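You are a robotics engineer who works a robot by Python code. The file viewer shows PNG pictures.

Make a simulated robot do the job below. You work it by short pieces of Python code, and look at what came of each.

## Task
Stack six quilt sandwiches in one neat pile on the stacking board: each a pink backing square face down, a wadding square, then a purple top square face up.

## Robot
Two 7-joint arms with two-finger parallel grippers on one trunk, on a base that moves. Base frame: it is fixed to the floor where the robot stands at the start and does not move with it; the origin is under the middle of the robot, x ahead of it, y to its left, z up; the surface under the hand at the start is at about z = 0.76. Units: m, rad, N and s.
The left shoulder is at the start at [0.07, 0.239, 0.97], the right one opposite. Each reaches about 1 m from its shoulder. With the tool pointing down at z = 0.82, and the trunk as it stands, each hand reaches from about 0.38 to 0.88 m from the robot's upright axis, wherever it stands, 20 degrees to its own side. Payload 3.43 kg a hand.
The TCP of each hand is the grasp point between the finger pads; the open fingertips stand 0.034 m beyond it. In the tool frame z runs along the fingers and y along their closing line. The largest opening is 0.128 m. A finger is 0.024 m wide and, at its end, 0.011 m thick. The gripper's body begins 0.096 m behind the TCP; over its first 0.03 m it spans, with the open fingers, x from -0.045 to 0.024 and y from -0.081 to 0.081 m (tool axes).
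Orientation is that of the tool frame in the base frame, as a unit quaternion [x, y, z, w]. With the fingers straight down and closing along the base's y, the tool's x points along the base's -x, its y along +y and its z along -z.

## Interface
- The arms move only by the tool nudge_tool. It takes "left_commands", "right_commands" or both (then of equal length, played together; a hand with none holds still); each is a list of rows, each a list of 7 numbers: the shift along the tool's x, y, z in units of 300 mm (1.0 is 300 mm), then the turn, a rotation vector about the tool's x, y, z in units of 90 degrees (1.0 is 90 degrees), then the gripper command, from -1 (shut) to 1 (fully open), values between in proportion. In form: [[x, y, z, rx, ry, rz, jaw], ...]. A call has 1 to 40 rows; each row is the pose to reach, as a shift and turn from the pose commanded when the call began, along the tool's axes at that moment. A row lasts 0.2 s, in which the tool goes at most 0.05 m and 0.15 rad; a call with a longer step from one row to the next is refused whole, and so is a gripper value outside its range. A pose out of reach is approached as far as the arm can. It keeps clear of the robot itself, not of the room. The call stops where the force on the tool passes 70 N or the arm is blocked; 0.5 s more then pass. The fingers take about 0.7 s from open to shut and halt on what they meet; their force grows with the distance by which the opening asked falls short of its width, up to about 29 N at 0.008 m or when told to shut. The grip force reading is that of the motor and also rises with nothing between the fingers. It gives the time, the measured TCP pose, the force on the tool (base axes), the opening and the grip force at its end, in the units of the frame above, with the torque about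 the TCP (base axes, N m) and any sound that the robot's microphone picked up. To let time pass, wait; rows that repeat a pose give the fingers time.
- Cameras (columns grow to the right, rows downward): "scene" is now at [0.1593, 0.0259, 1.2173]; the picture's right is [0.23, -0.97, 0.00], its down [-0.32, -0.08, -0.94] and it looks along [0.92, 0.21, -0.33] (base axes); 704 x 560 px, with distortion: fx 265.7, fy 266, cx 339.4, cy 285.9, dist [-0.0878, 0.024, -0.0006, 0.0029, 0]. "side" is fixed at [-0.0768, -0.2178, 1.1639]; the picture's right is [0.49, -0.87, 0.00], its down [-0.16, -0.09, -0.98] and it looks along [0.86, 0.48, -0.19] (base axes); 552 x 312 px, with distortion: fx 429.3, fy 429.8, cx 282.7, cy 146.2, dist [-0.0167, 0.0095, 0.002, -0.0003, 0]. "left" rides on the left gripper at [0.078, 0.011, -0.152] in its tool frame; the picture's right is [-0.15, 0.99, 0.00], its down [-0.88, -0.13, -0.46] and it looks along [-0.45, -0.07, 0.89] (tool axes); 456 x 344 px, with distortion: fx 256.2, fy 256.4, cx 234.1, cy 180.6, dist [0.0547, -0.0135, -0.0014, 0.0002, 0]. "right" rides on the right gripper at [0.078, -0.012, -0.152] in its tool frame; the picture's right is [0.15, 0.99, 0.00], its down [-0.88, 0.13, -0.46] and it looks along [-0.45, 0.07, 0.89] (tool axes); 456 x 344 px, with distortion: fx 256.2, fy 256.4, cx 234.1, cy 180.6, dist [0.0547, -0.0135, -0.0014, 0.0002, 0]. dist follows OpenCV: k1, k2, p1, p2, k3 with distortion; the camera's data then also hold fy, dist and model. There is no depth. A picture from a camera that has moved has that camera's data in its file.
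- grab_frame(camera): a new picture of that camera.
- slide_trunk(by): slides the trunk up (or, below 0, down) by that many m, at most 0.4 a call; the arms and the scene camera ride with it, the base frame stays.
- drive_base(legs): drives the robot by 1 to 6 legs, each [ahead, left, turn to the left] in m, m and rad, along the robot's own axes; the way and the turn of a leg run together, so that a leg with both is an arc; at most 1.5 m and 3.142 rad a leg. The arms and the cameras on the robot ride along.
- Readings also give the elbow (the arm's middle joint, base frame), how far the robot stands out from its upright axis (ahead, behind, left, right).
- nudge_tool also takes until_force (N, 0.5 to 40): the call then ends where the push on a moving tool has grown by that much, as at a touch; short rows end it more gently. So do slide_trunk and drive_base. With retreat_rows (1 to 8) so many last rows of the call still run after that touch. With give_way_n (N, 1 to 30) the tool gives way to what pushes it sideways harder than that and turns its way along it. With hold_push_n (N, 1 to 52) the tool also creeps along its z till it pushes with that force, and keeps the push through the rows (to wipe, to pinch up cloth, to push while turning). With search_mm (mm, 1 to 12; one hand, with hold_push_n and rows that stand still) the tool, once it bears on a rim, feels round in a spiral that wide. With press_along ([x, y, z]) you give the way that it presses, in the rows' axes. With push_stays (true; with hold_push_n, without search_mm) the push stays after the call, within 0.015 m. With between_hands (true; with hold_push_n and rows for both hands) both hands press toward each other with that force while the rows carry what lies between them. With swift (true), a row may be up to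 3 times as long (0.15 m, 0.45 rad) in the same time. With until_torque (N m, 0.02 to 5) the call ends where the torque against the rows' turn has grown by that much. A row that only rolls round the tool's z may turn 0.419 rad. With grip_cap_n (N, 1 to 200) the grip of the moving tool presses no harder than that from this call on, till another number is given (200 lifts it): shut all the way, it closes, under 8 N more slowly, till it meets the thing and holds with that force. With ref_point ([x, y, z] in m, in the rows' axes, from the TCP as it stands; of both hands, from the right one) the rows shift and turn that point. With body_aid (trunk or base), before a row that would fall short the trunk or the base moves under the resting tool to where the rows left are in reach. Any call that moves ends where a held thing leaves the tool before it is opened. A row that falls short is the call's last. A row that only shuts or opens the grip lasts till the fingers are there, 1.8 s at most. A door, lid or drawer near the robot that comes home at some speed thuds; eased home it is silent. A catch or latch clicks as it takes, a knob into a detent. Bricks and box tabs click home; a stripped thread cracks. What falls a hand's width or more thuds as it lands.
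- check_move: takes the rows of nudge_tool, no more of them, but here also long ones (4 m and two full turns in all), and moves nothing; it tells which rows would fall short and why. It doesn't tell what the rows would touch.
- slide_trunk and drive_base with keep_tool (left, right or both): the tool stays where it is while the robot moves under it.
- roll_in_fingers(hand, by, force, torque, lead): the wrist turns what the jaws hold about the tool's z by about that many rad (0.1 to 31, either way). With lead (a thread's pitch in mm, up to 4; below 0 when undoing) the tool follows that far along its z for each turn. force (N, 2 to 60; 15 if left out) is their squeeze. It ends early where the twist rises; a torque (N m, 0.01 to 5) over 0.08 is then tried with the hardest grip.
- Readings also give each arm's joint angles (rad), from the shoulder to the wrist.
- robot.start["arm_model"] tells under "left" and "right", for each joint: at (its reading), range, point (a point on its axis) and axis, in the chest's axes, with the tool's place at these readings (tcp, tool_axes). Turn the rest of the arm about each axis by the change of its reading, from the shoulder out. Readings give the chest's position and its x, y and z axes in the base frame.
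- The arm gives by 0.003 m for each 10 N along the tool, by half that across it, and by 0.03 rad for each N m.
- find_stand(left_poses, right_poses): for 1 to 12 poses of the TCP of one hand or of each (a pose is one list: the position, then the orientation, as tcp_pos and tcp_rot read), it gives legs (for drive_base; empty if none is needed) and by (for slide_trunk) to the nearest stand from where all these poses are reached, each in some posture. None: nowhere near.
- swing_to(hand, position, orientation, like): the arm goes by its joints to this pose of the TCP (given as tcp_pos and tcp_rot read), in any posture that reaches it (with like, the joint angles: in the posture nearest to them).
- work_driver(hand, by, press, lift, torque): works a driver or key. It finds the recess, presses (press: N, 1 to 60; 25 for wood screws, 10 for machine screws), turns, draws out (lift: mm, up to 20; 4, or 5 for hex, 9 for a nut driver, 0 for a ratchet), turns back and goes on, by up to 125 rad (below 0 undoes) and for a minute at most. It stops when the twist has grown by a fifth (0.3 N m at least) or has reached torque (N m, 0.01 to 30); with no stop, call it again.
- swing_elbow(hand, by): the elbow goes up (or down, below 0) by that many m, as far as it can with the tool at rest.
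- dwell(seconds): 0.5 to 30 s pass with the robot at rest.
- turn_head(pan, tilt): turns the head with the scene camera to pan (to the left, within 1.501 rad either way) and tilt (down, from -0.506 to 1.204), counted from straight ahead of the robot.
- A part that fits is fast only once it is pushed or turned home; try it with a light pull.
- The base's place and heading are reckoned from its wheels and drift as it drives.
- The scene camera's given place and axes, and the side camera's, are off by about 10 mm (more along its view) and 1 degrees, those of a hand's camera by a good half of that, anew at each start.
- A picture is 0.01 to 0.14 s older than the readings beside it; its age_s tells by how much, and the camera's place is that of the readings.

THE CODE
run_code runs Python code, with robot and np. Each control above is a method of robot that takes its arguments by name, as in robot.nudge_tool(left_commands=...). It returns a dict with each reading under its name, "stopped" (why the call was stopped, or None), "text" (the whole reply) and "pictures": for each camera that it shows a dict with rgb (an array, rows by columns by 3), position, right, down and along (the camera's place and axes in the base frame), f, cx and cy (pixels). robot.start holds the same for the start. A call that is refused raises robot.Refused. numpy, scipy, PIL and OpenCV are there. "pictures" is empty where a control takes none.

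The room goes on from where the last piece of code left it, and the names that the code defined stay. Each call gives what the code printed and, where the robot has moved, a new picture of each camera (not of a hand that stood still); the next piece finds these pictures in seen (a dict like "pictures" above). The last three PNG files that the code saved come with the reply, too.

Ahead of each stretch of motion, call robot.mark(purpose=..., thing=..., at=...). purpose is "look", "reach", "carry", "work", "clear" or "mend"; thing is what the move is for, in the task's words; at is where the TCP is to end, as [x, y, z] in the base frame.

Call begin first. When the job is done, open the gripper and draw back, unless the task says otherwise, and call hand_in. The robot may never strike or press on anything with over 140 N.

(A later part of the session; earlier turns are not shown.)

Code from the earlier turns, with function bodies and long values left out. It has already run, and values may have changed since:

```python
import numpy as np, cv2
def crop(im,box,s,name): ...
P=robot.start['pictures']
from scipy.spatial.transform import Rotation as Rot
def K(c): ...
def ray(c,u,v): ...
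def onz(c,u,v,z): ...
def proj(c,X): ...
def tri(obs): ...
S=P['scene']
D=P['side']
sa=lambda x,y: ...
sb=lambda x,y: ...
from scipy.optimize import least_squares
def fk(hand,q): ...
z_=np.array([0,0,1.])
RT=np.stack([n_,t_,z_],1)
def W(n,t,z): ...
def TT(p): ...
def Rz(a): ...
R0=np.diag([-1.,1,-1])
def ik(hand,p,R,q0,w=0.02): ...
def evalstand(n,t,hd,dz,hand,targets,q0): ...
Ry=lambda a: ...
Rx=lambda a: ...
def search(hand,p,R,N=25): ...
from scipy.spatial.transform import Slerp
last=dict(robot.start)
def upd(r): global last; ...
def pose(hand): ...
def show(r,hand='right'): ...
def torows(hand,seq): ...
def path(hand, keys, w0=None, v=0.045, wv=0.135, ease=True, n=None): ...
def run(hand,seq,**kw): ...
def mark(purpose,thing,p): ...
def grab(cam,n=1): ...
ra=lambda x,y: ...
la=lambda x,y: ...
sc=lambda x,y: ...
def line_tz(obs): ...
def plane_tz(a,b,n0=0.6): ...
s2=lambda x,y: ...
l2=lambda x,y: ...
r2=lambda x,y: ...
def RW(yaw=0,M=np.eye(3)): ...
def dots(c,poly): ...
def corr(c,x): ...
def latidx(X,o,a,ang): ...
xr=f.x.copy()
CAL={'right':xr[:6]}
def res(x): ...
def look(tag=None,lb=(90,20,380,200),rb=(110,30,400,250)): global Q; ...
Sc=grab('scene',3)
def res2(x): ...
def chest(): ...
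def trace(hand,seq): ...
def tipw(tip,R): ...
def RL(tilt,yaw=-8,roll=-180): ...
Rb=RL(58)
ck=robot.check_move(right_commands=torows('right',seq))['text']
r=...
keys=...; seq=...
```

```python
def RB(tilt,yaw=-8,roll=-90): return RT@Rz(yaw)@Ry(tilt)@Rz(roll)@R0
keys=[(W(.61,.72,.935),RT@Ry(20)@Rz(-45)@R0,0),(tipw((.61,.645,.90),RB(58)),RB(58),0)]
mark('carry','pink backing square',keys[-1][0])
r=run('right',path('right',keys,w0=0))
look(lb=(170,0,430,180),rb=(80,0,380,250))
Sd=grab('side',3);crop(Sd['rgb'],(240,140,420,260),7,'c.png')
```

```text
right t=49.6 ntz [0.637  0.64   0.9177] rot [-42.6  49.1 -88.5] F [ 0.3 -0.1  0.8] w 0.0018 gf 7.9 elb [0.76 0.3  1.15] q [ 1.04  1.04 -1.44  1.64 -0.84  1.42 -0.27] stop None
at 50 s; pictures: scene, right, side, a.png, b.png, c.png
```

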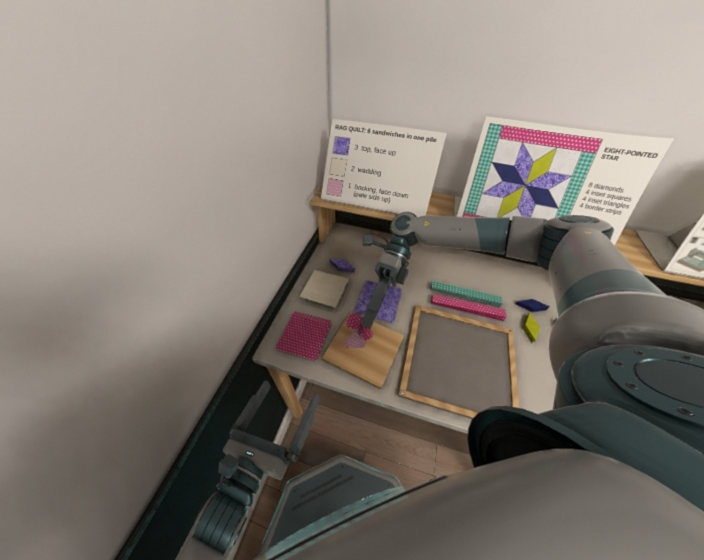

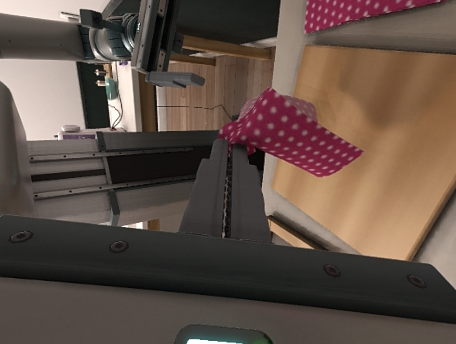

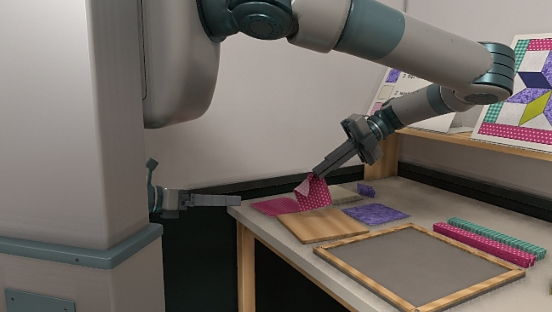

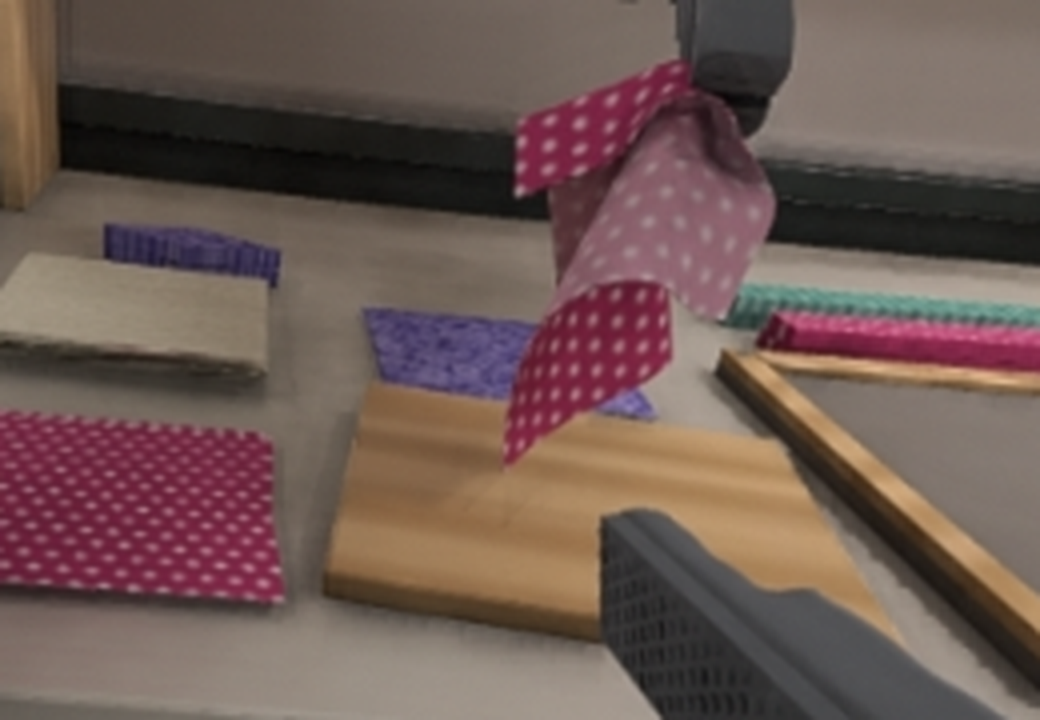

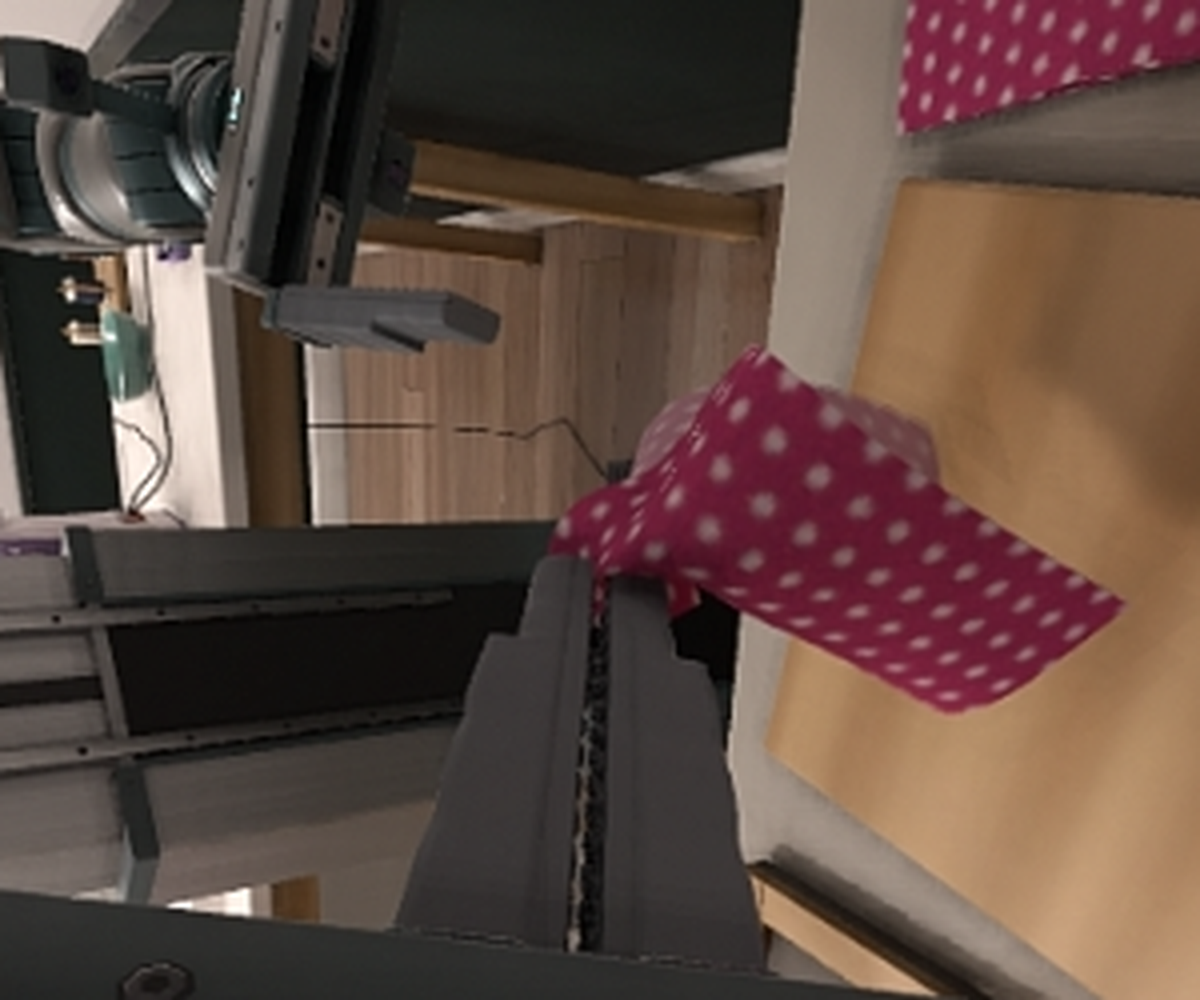

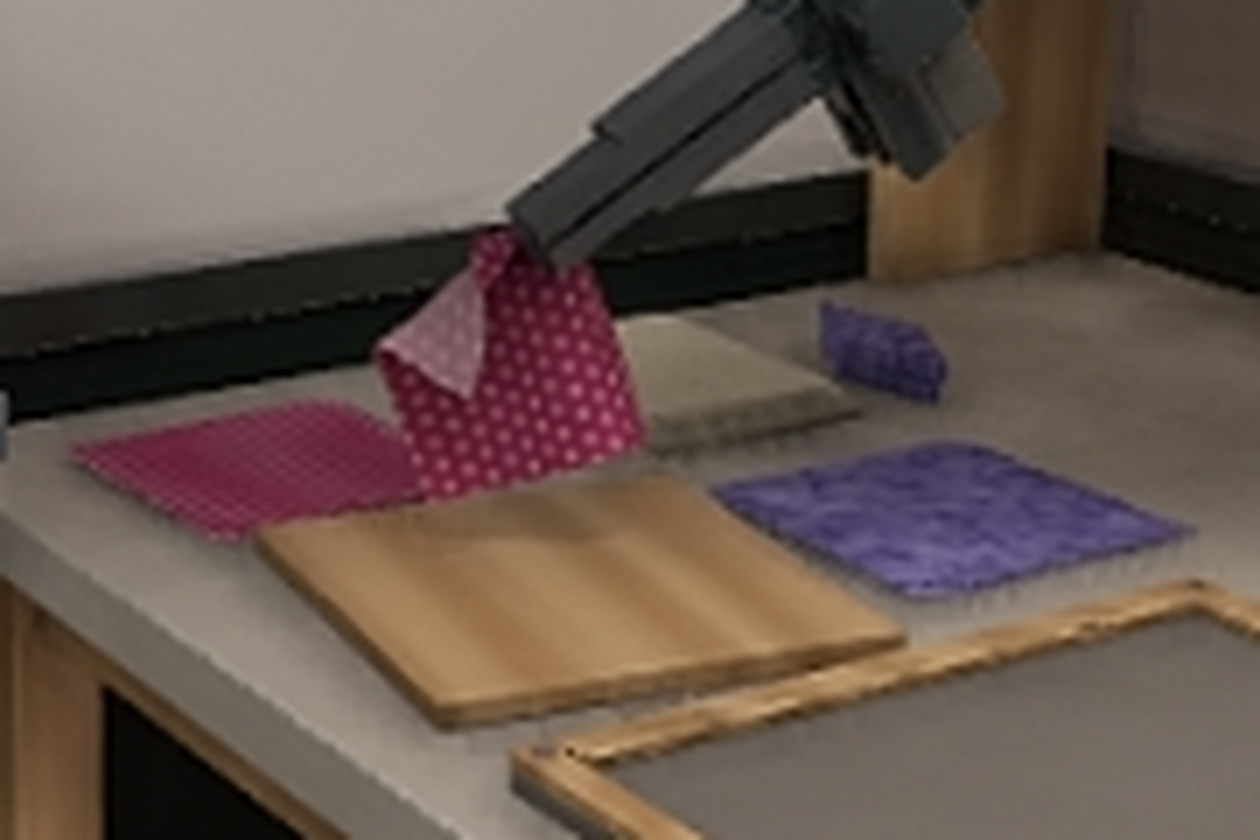

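```python
CAL['right']=xr[:6]
pn,Rn=pose('right')
KP={'pNL':(.5319,.887,.767),'pNR':(.5324,.7625,.767),'bNL':(.548,.7428,.770),'bFL':(.7225,.716,.770),'bFR':(.696,.540,.770),'bNR':(.5215,.567,.770),'pFL':(.673,.888,.761)}
obsL=[(KP['pNL'],la(100,508)[1:]),(KP['pNR'],la(635,563)[1:]),(KP['bNL'],la(707,513)[1:]),(KP['bFL'],la(762,281)[1:]),(KP['bFR'],la(1275,352)[1:]),
 ((.5956-.011,.7863+.021,.767),(110+561/6-.5,40+527/6-.5)),((.5956-.011,.7863-.021,.767),(110+750/6-.5,40+545/6-.5)),((.5949-.011,.7941,.8137),(90+503/4-.5,20+293/4-.5))]
def fitcam(c,obs,sr,sp):
    g=lambda x:np.r_[np.concatenate([proj(corr(c,x),W(*X))[0]-uv for X,uv in obs]),x[:3]/sr,x[3:]/sp]
    f=least_squares(g,np.zeros(6));print(f.x,f.fun[:-6].round(1));return f.x
CAL['left']=fitcam(Q['left'],obsL,.012,.007)
s3=lambda x,y:(240+x/7-.5,140+y/7-.5)
tipn=TT(pn+.034*Rn[:,2])
obsD=[(KP['bNL'],s3(257,527)),(KP['bFL'],s3(670,470)),(KP['bFR'],s3(905,633)),(KP['bNR'],s3(440,712)),(KP['pNL'],sb(145,215)),(KP['pNR'],sb(243,286)),(tuple(tipn+[0,-.011,0]),s3(533,237))]
CAL['side']=fitcam(Sd,obsD,.02,.015)
cl,cs,cr=corr(Q['left'],CAL['left']),corr(Sd,CAL['side']),corr(Q['right'],CAL['right'])
l3=lambda x,y:(cl,170+x/4-.5,y/4-.5);r3=lambda x,y:(cr,80+x/4-.5,y/4-.5)
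print('tip',tipn)
for nm,o in dict(C=[l3(505,465),(cs,*s3(425,500))],K=[l3(672,350),(cs,*s3(645,445)),r3(950,712)],B=[l3(725,315),(cs,*s3(472,400))],A=[l3(517,195),r3(755,345)],D=[l3(560,300),r3(1123,605)]).items():
    X,e=tri(o);print(nm,TT(X),TT(X)-tipn,e)
```

```text
[-0.0115  0.0063  0.0218 -0.0038 -0.001   0.0102] [ 0.5 -0.6 -0.8 -1.8  0.8  1.1  0.5 -0.1  0.4  0.7  0.1 -0.1 -0.6 -0.1 -0.7  1.2]
[-0.0066 -0.0058  0.0207 -0.0004 -0.0066 -0.002 ] [-0.3  0.8  0.2  0.3  0.1 -0.7 -0.9 -0.5 -0.2  0.5 -0.7 -1.1  1.6  0.8]
tip [0.6085 0.644  0.8996]
C [0.5895 0.6853 0.7932] [-0.019   0.0413 -0.1064] [0.0005, 0.0005]
K [0.6391 0.6234 0.8226] [ 0.0306 -0.0206 -0.077 ] [0.0019, 0.0046, 0.0044]
B [0.5801 0.636  0.8474] [-0.0284 -0.008  -0.0523] [0.0012, 0.0012]
A [0.61   0.6978 0.8686] [ 0.0015  0.0537 -0.0311] [0.0002, 0.0002]
D [0.6695 0.6581 0.8261] [ 0.061   0.0141 -0.0736] [0.0006, 0.0006]
at 50 s; pictures: none, as the robot has not moved
```

```python
Rnow=RB(58)
def Wrot(M,R): return RT@M@RT.T@R
K1=Wrot(Rx(20),Rnow);K2=Wrot(Rz(-8)@Rx(20),Rnow);K3=Wrot(Rx(12),RB(58,-30));K4=Wrot(Rx(5),RB(56,-48));K5=RB(55,-58)
keys=[(tipw((.615,.690,.888),K1),K1,0),(tipw((.62,.675,.855),K2),K2,0),(tipw((.625,.645,.826),K3),K3,0),(tipw((.628,.615,.80),K4),K4,0),(tipw((.628,.603,.787),K5),K5,0)]
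seq=path('right',keys,w0=0,v=.03);trace('right',seq);print(robot.check_move(right_commands=torows('right',seq))['text'])
mark('carry','pink backing square',keys[-1][0])
r=run('right',path('right',keys[:3],w0=0,v=.025))
def look3(lb=(200,30,430,190),rb=(80,0,456,250)):
    global Q
    Q={k:grab(k,2) for k in ['right','left','side']}
    crop(Q['left']['rgb'],lb,5,'a.png');crop(Q['right']['rgb'],rb,3,'b.png');crop(Q['side']['rgb'],(240,160,400,260),7,'c.png')
look3()
```

```text
0 0.0 [ 1.03  1.01 -1.42  1.61 -0.83  1.4  -0.33] elb [0.76 0.31 1.15] wr [0.84 0.62 1.04]
3 0.0 [ 0.88  1.03 -1.34  1.57 -0.76  1.24 -0.63] elb [0.74 0.29 1.12] wr [0.84 0.59 0.99]
6 0.0 [ 0.72  1.13 -1.35  1.6  -0.63  1.05 -0.58] elb [0.72 0.23 1.12] wr [0.82 0.5  0.94]
9 0.0 [ 0.61  1.28 -1.38  1.77 -0.57  0.69 -0.45] elb [0.71 0.18 1.15] wr [0.77 0.43 0.94]
11 0.0 [ 0.6   1.33 -1.43  1.87 -0.61  0.5  -0.31] elb [0.7  0.17 1.16] wr [0.75 0.42 0.94]
every row is in reach
right t=52.1 ntz [0.651  0.6292 0.8403] rot [ -27.8   70.  -100.1] F [0.  0.5 0.3] w 0.0018 gf 8.0 elb [0.72 0.23 1.12] q [ 0.74  1.14 -1.35  1.6  -0.63  1.05 -0.58] stop None
at 52 s; pictures: scene, right, side, a.png, b.png, c.png
```

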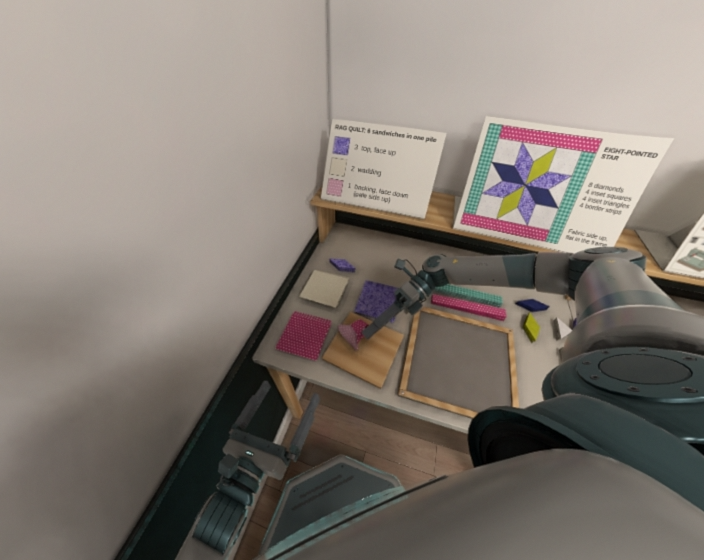

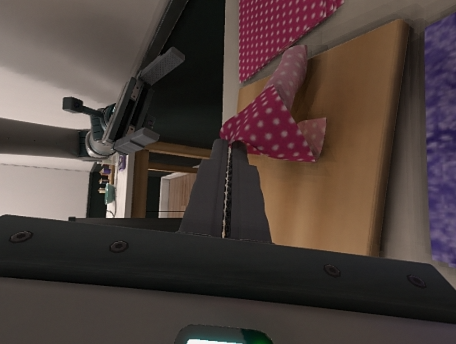

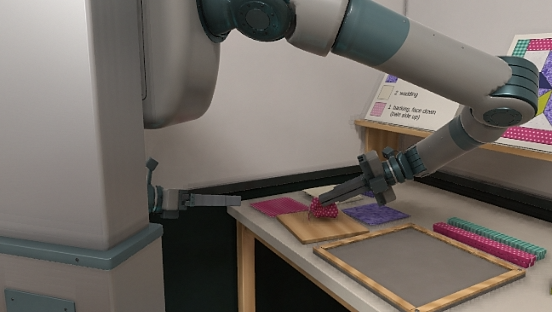

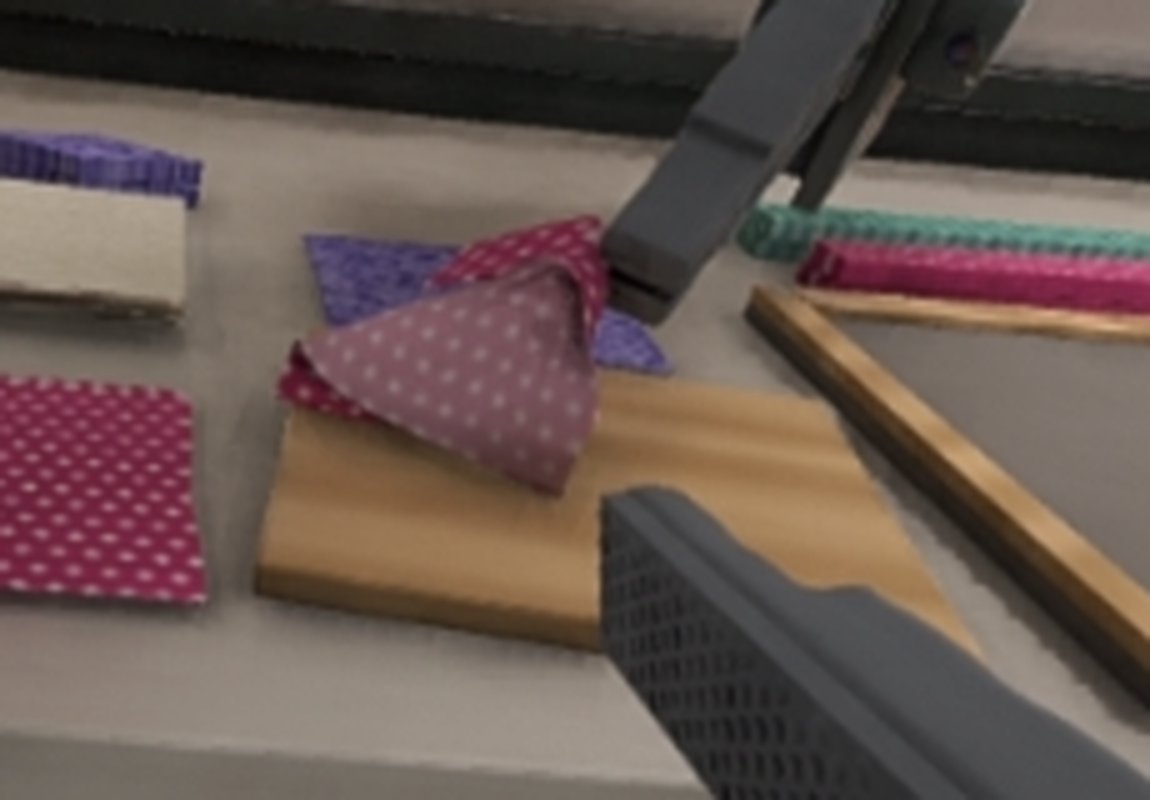

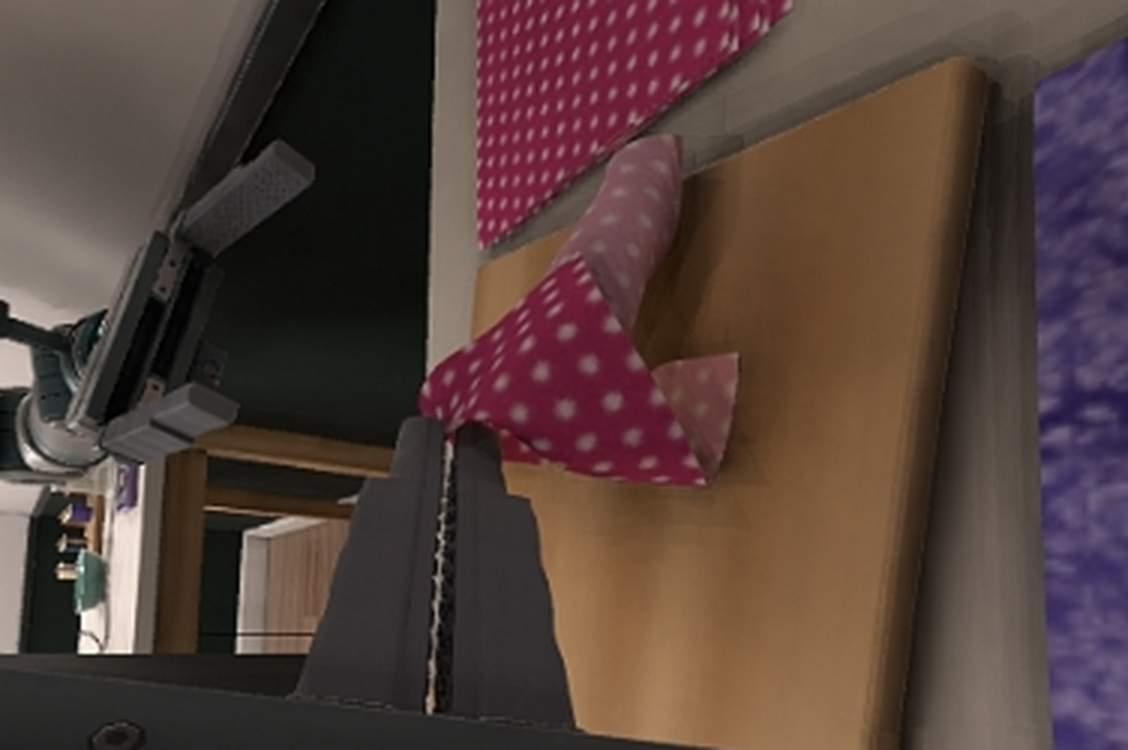

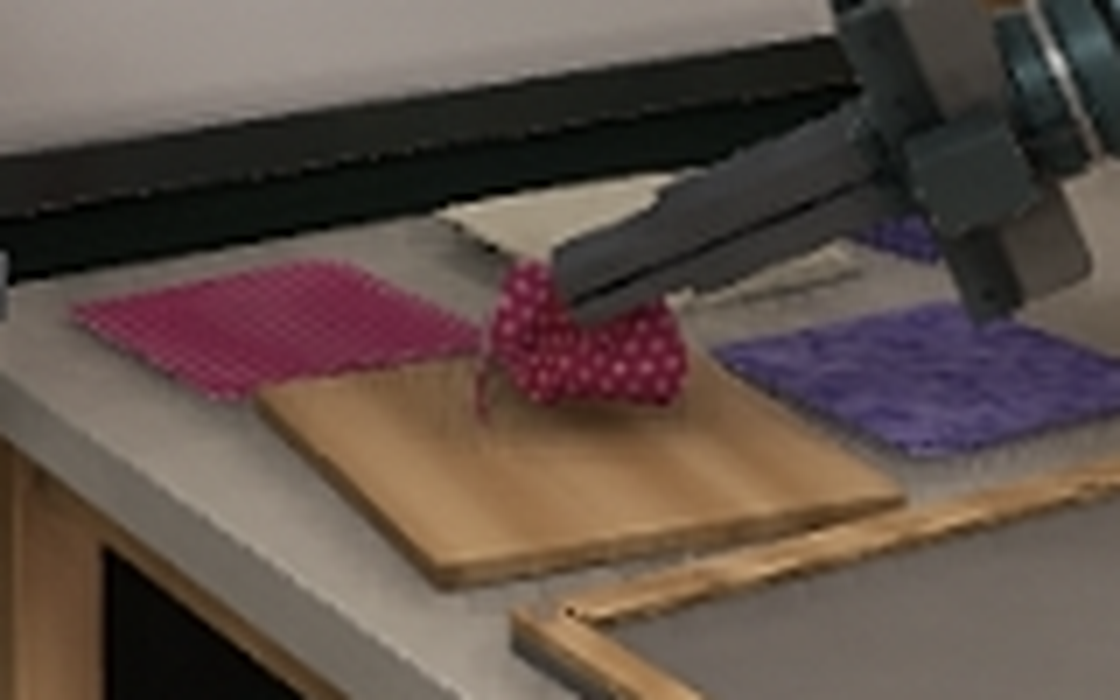

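```python
keys2=[(tipw((.628,.612,.803),K4),K4,0),(tipw((.628,.598,.789),K5),K5,0)]
r=run('right',path('right',keys2,w0=0,v=.02))
look3()
```

```text
right t=53.9 ntz [0.6421 0.5746 0.8094] rot [ -19.9   69.3 -133.2] F [-0.8  0.8 -0.5] w 0.0018 gf 8.0 elb [0.7  0.16 1.17] q [ 0.58  1.35 -1.42  1.88 -0.6   0.5  -0.33] stop None
at 54 s; pictures: scene, right, side, a.png, b.png, c.png
```

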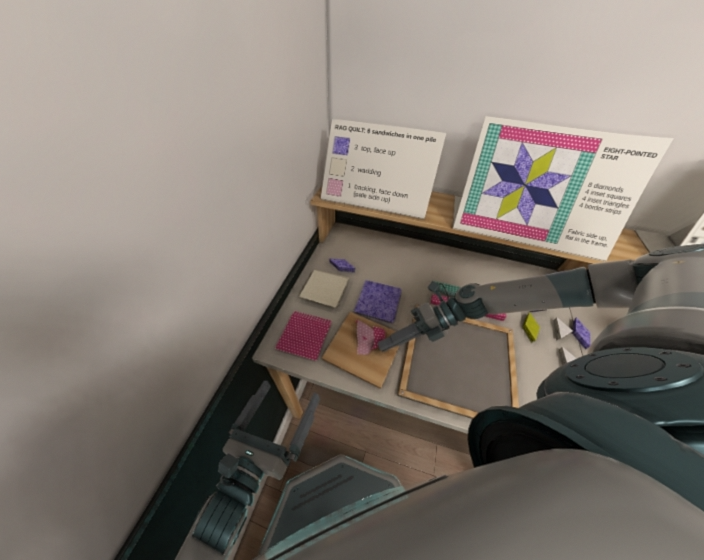

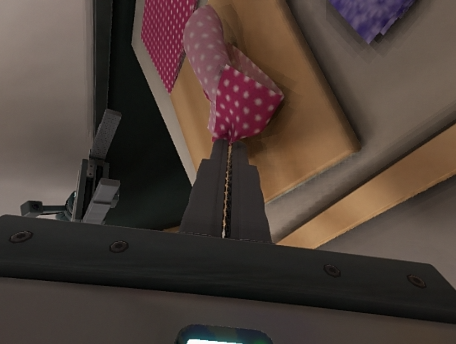

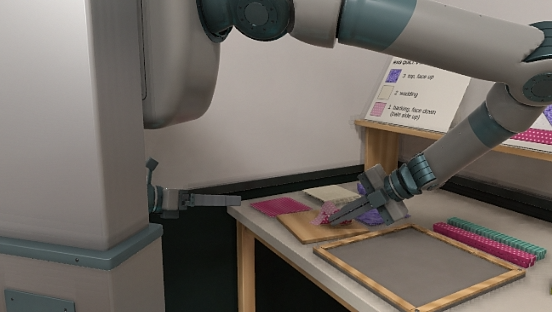

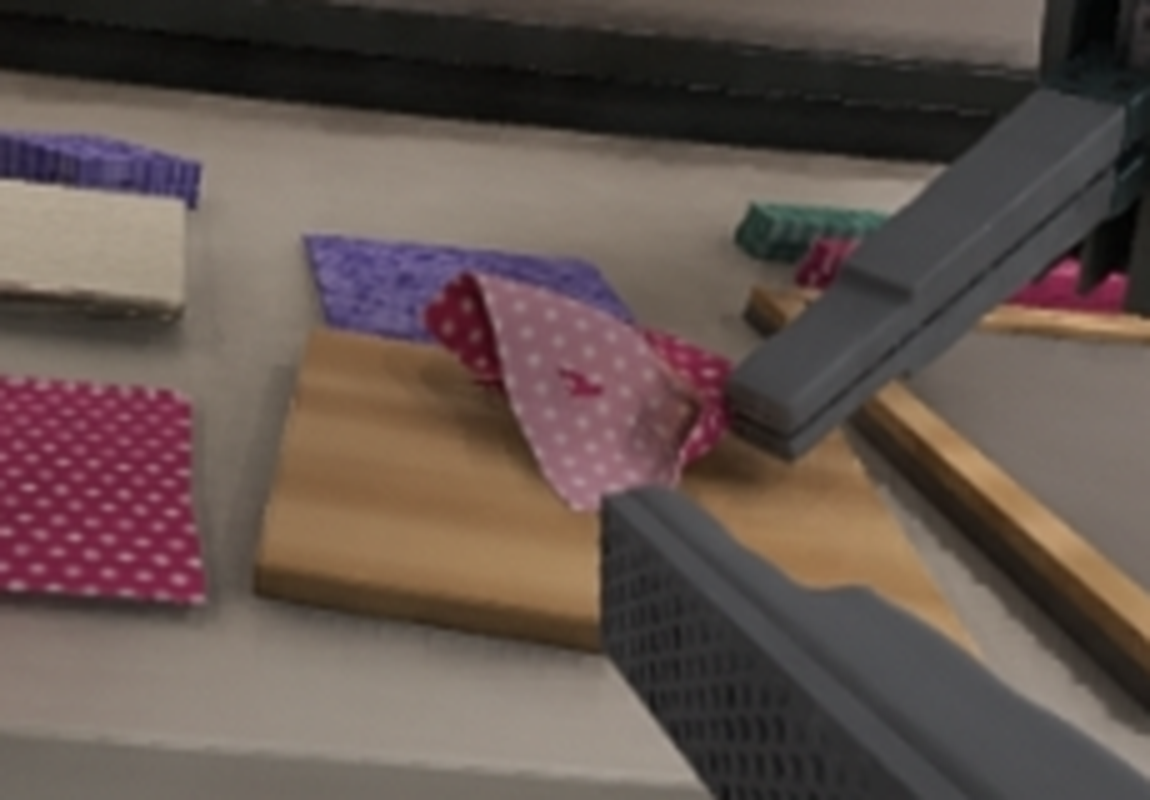

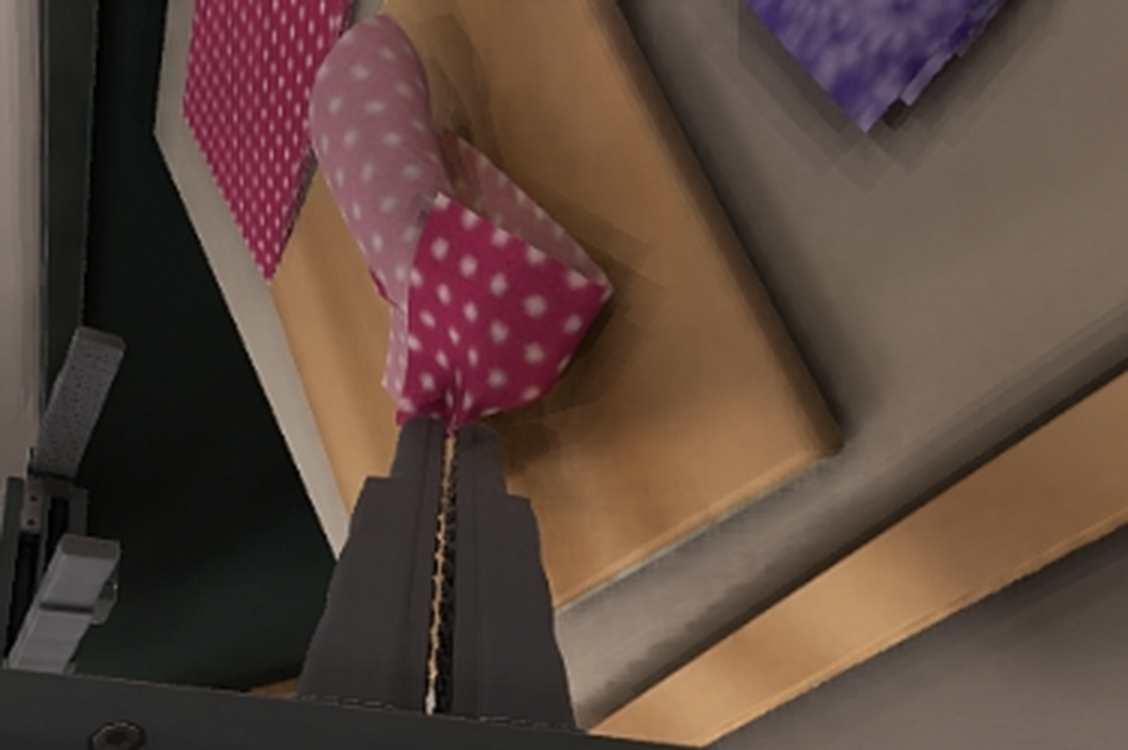

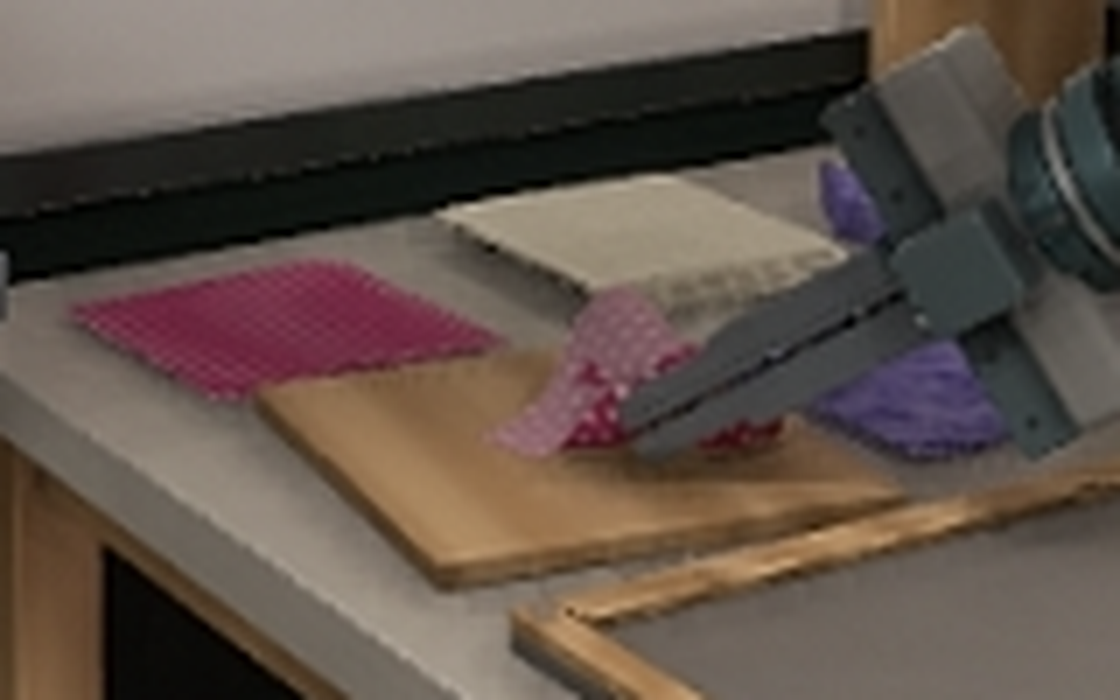

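```python
p,R=pose('right')
end=tipw((.645,.585,.85),RB(35,-45))
mark('clear','pink backing square',end)
seq=[(p+z_*.002,R,.012),(p+z_*.005,R,.02),(p+z_*.007-R[:,2]*.004,R,.024)]
last_=dict(last)
seq2=[]
Sl=Slerp([0,1],Rot.from_matrix([R,RB(35,-45)]))
for s in (.15,.35,.6,.85,1): seq2.append((seq[-1][0]*(1-s)+end*s,Sl(s).as_matrix(),.024+.014*s))
r=run('right',seq+seq2)
look3()
```

```text
right t=56.5 ntz [0.6596 0.5704 0.877 ] rot [ -17.    41.  -130.2] F [ 0.3 -0.1 -0.1] w 0.0378 gf 0.1 elb [0.71 0.17 1.21] q [ 0.96  1.4  -1.48  2.07 -1.33  0.82  0.43] stop None
at 57 s; pictures: scene, right, side, a.png, b.png, c.png
```

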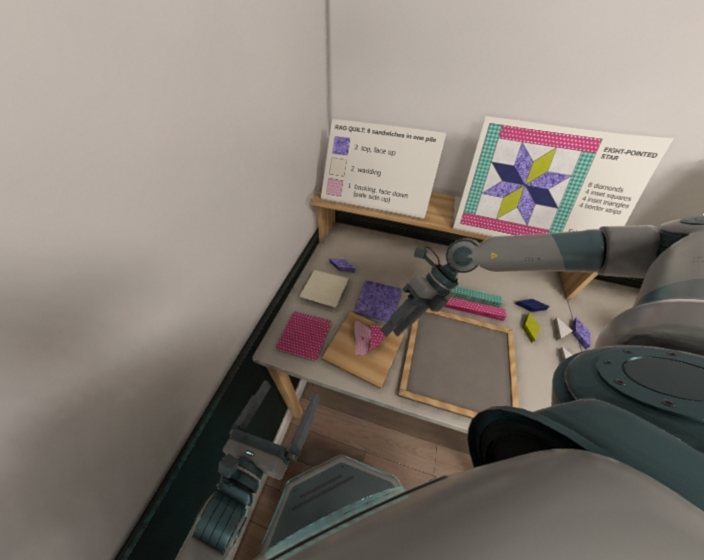

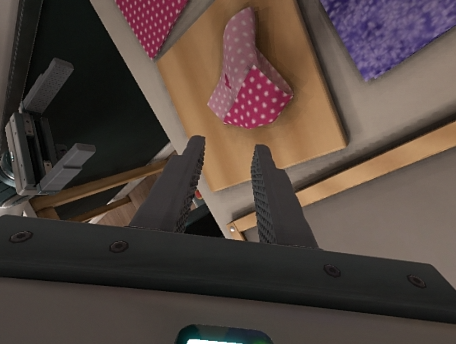

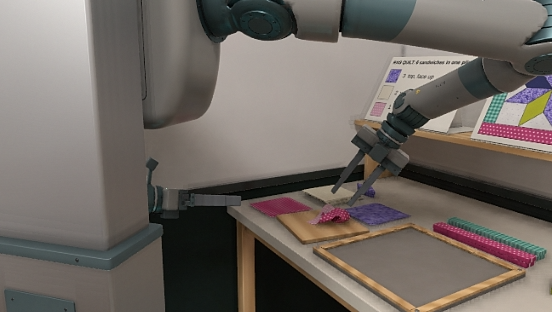

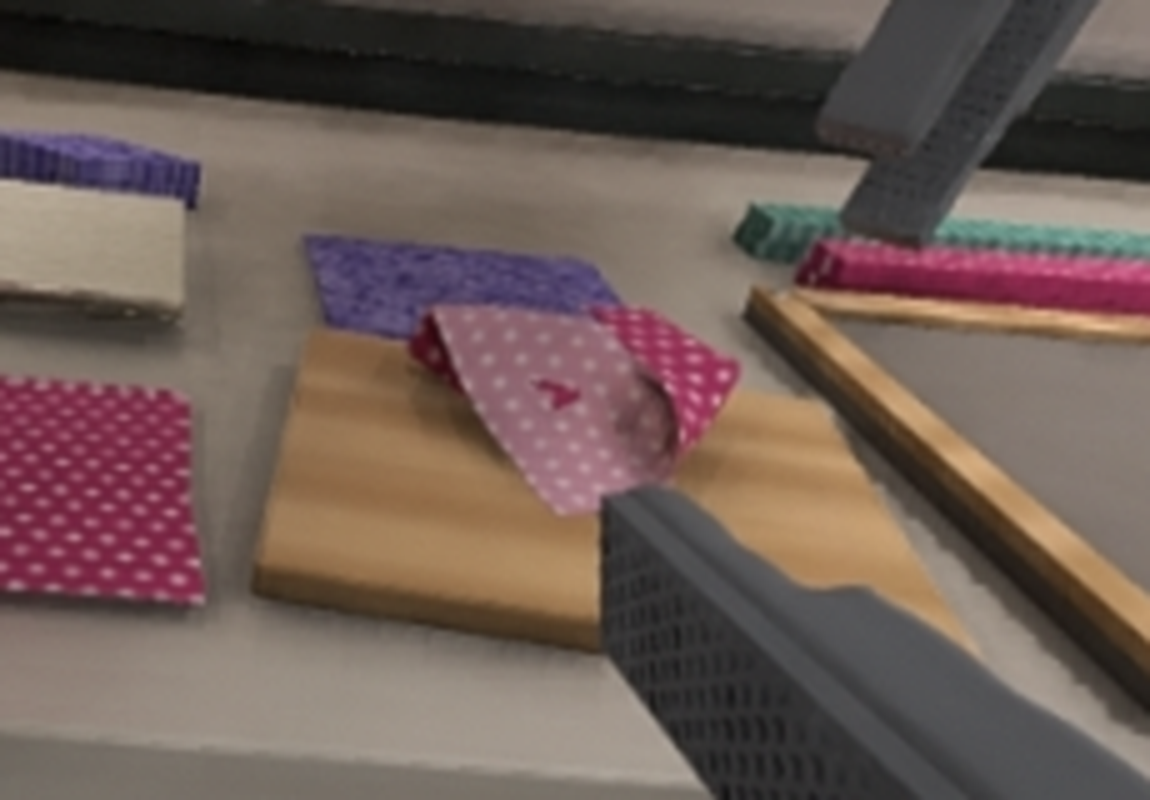

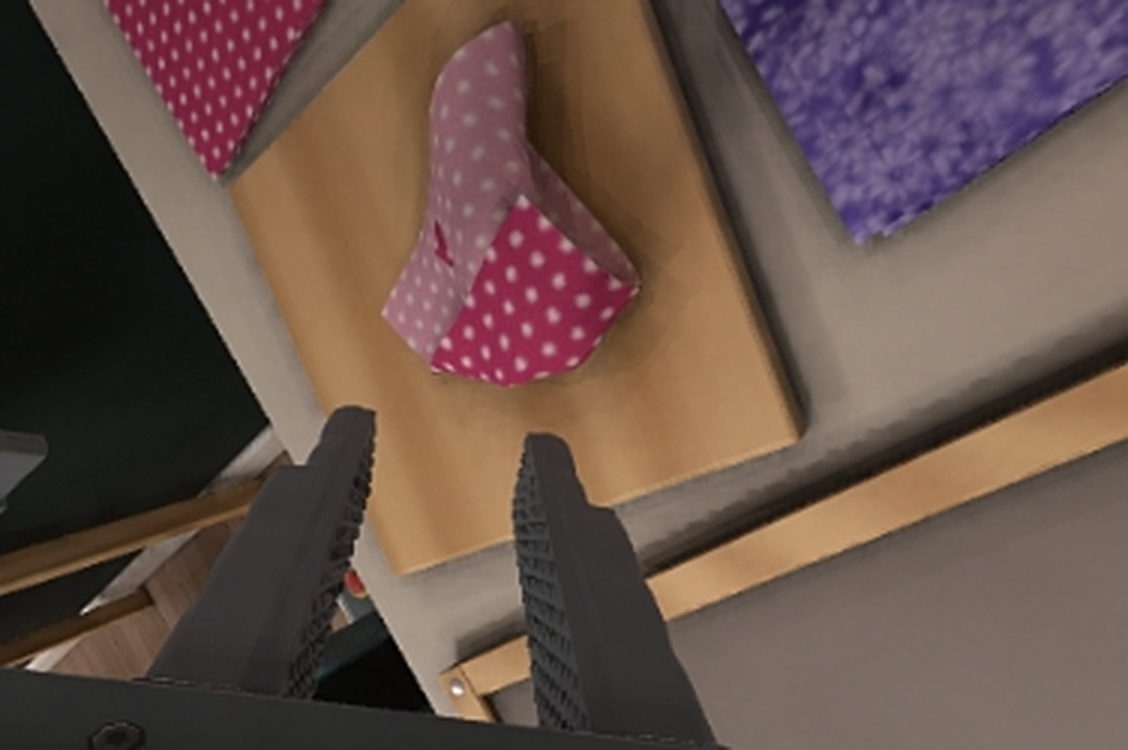

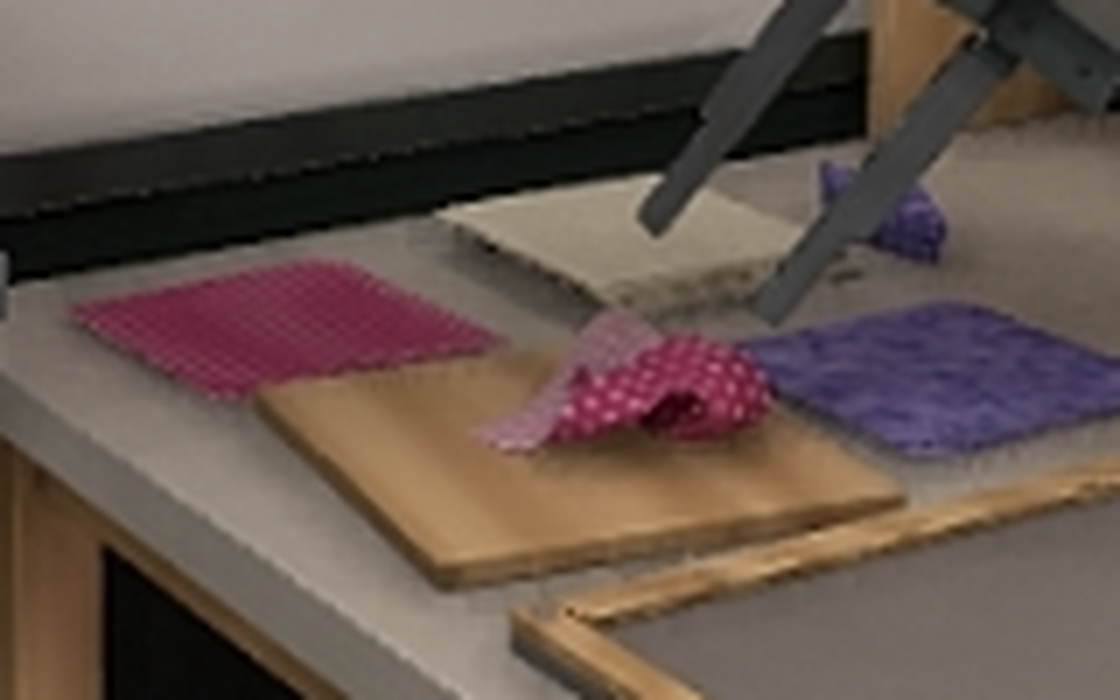

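```python
r=upd(robot.dwell(seconds=2))
Q={k:grab(k,4) for k in ['right','left','side','scene']}
crop(Q['left']['rgb'],(270,80,360,140),12,'a.png');crop(Q['right']['rgb'],(185,0,315,140),8,'b.png');crop(Q['scene']['rgb'],(335,305,405,370),14,'c.png')
```

```text
at 59 s; pictures: scene, side, a.png, b.png, c.png
```

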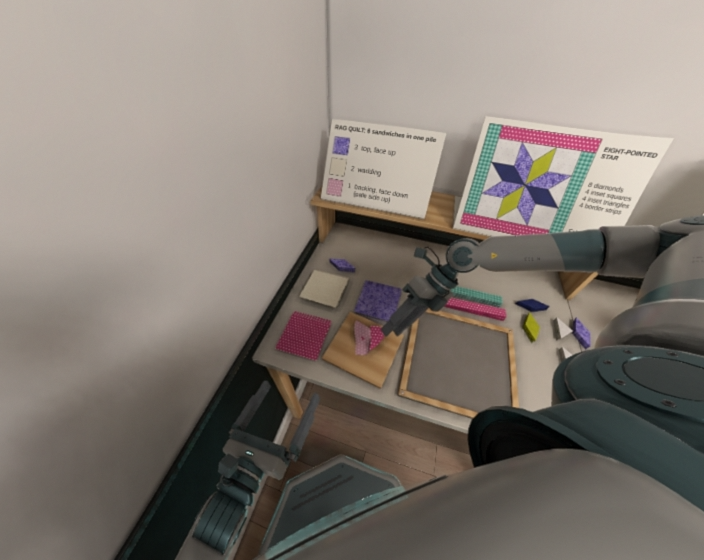

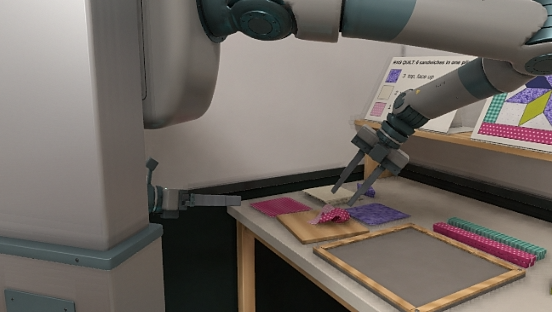

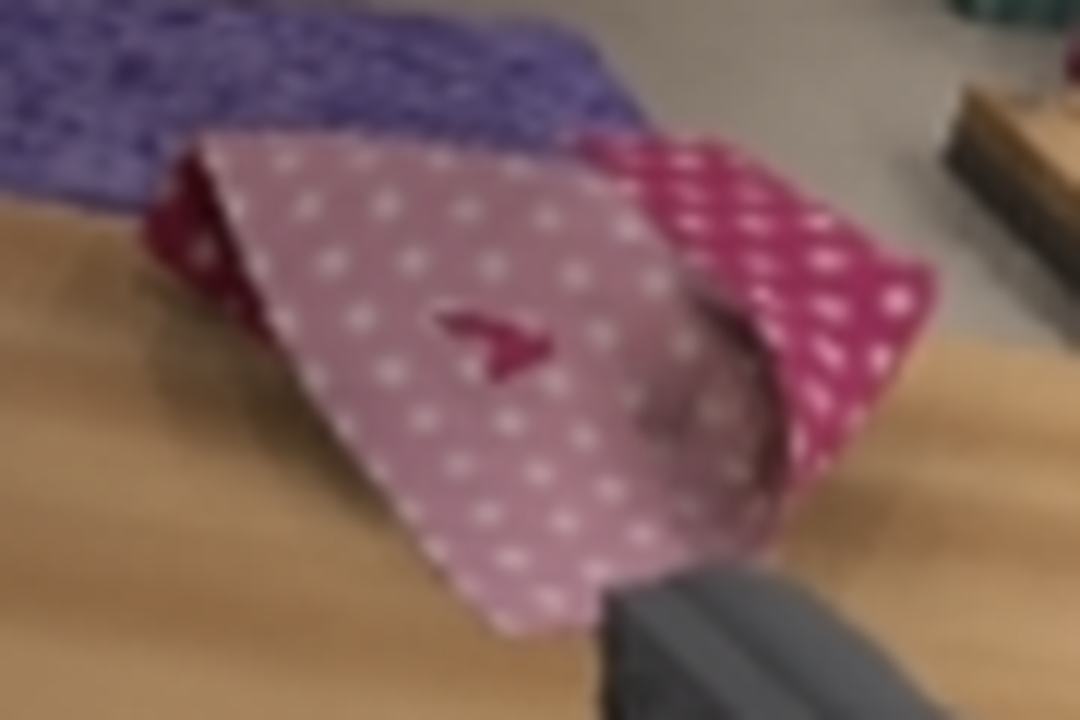

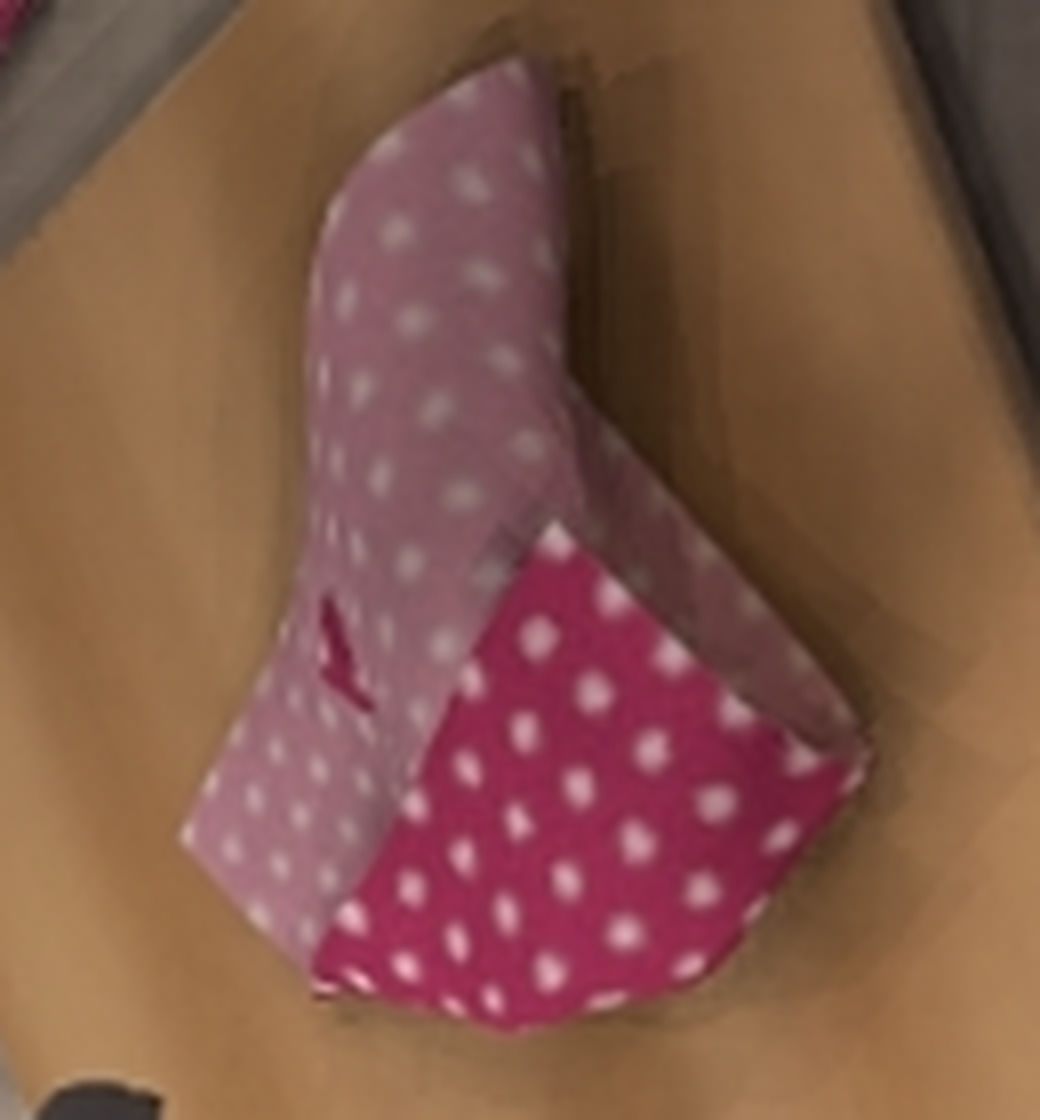

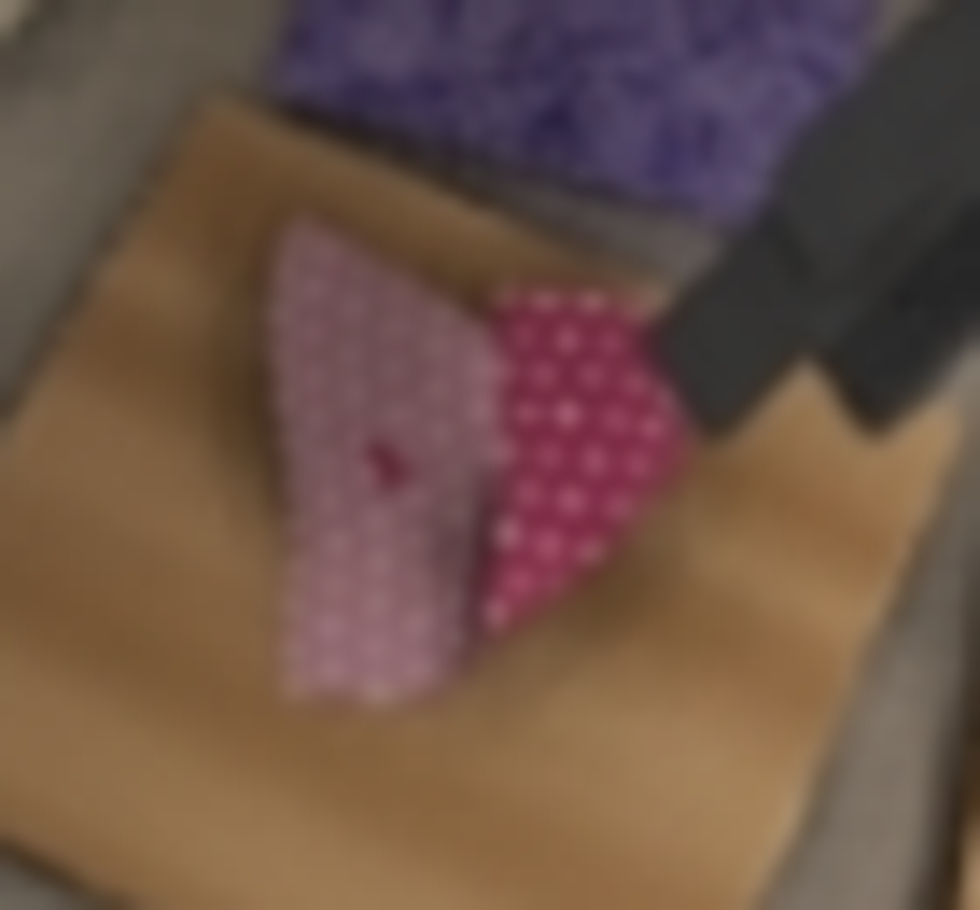

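```python
cl,cs,cr=corr(Q['left'],CAL['left']),corr(Q['side'],CAL['side']),corr(Q['right'],CAL['right'])
def fitscene():
    c=Q['scene'];crop(c['rgb'],(260,260,420,400),7,'a.png')
fitscene()
l4=lambda x,y:(cl,270+x/12-.5,80+y/12-.5);r4=lambda x,y:(cr,185+x/8-.5,y/8-.5);s4=lambda x,y:(cs,240+x/7-.5,160+y/7-.5)
for nm,o in dict(B=[l4(505,635),r4(182,835),s4(478,437)],patch=[l4(555,348),r4(370,708)],A=[l4(570,145),r4(555,520)],ridge=[l4(205,140),r4(400,130),s4(610,312)],Cb=[l4(143,225),r4(530,55)],ADfold=[l4(935,270),r4(700,985)],ADf2=[r4(870,765),s4(772,385)],ABfold=[l4(780,540),r4(312,985)]).items():
    X,e=tri(o);print(nm,TT(X),e)
crop(Q['side']['rgb'],(300,195,365,235),16,'b.png')
```

```text
B [0.5927 0.6572 0.7716] [0.0011, 0.0021, 0.0017]
patch [0.6375 0.6463 0.7882] [0.0011, 0.0011]
A [0.6753 0.6407 0.8015] [0.0026, 0.0026]
ridge [0.6764 0.6873 0.7954] [0.0023, 0.0025, 0.0027]
Cb [0.6893 0.6891 0.7806] [0.0009, 0.0009]
ADfold [0.6603 0.5939 0.7941] [0.0018, 0.0018]
ADf2 [0.6877 0.6051 0.7888] [0.0, 0.0]
ABfold [0.6037 0.6262 0.7806] [0.0019, 0.0019]
at 59 s; pictures: a.png, b.png
```

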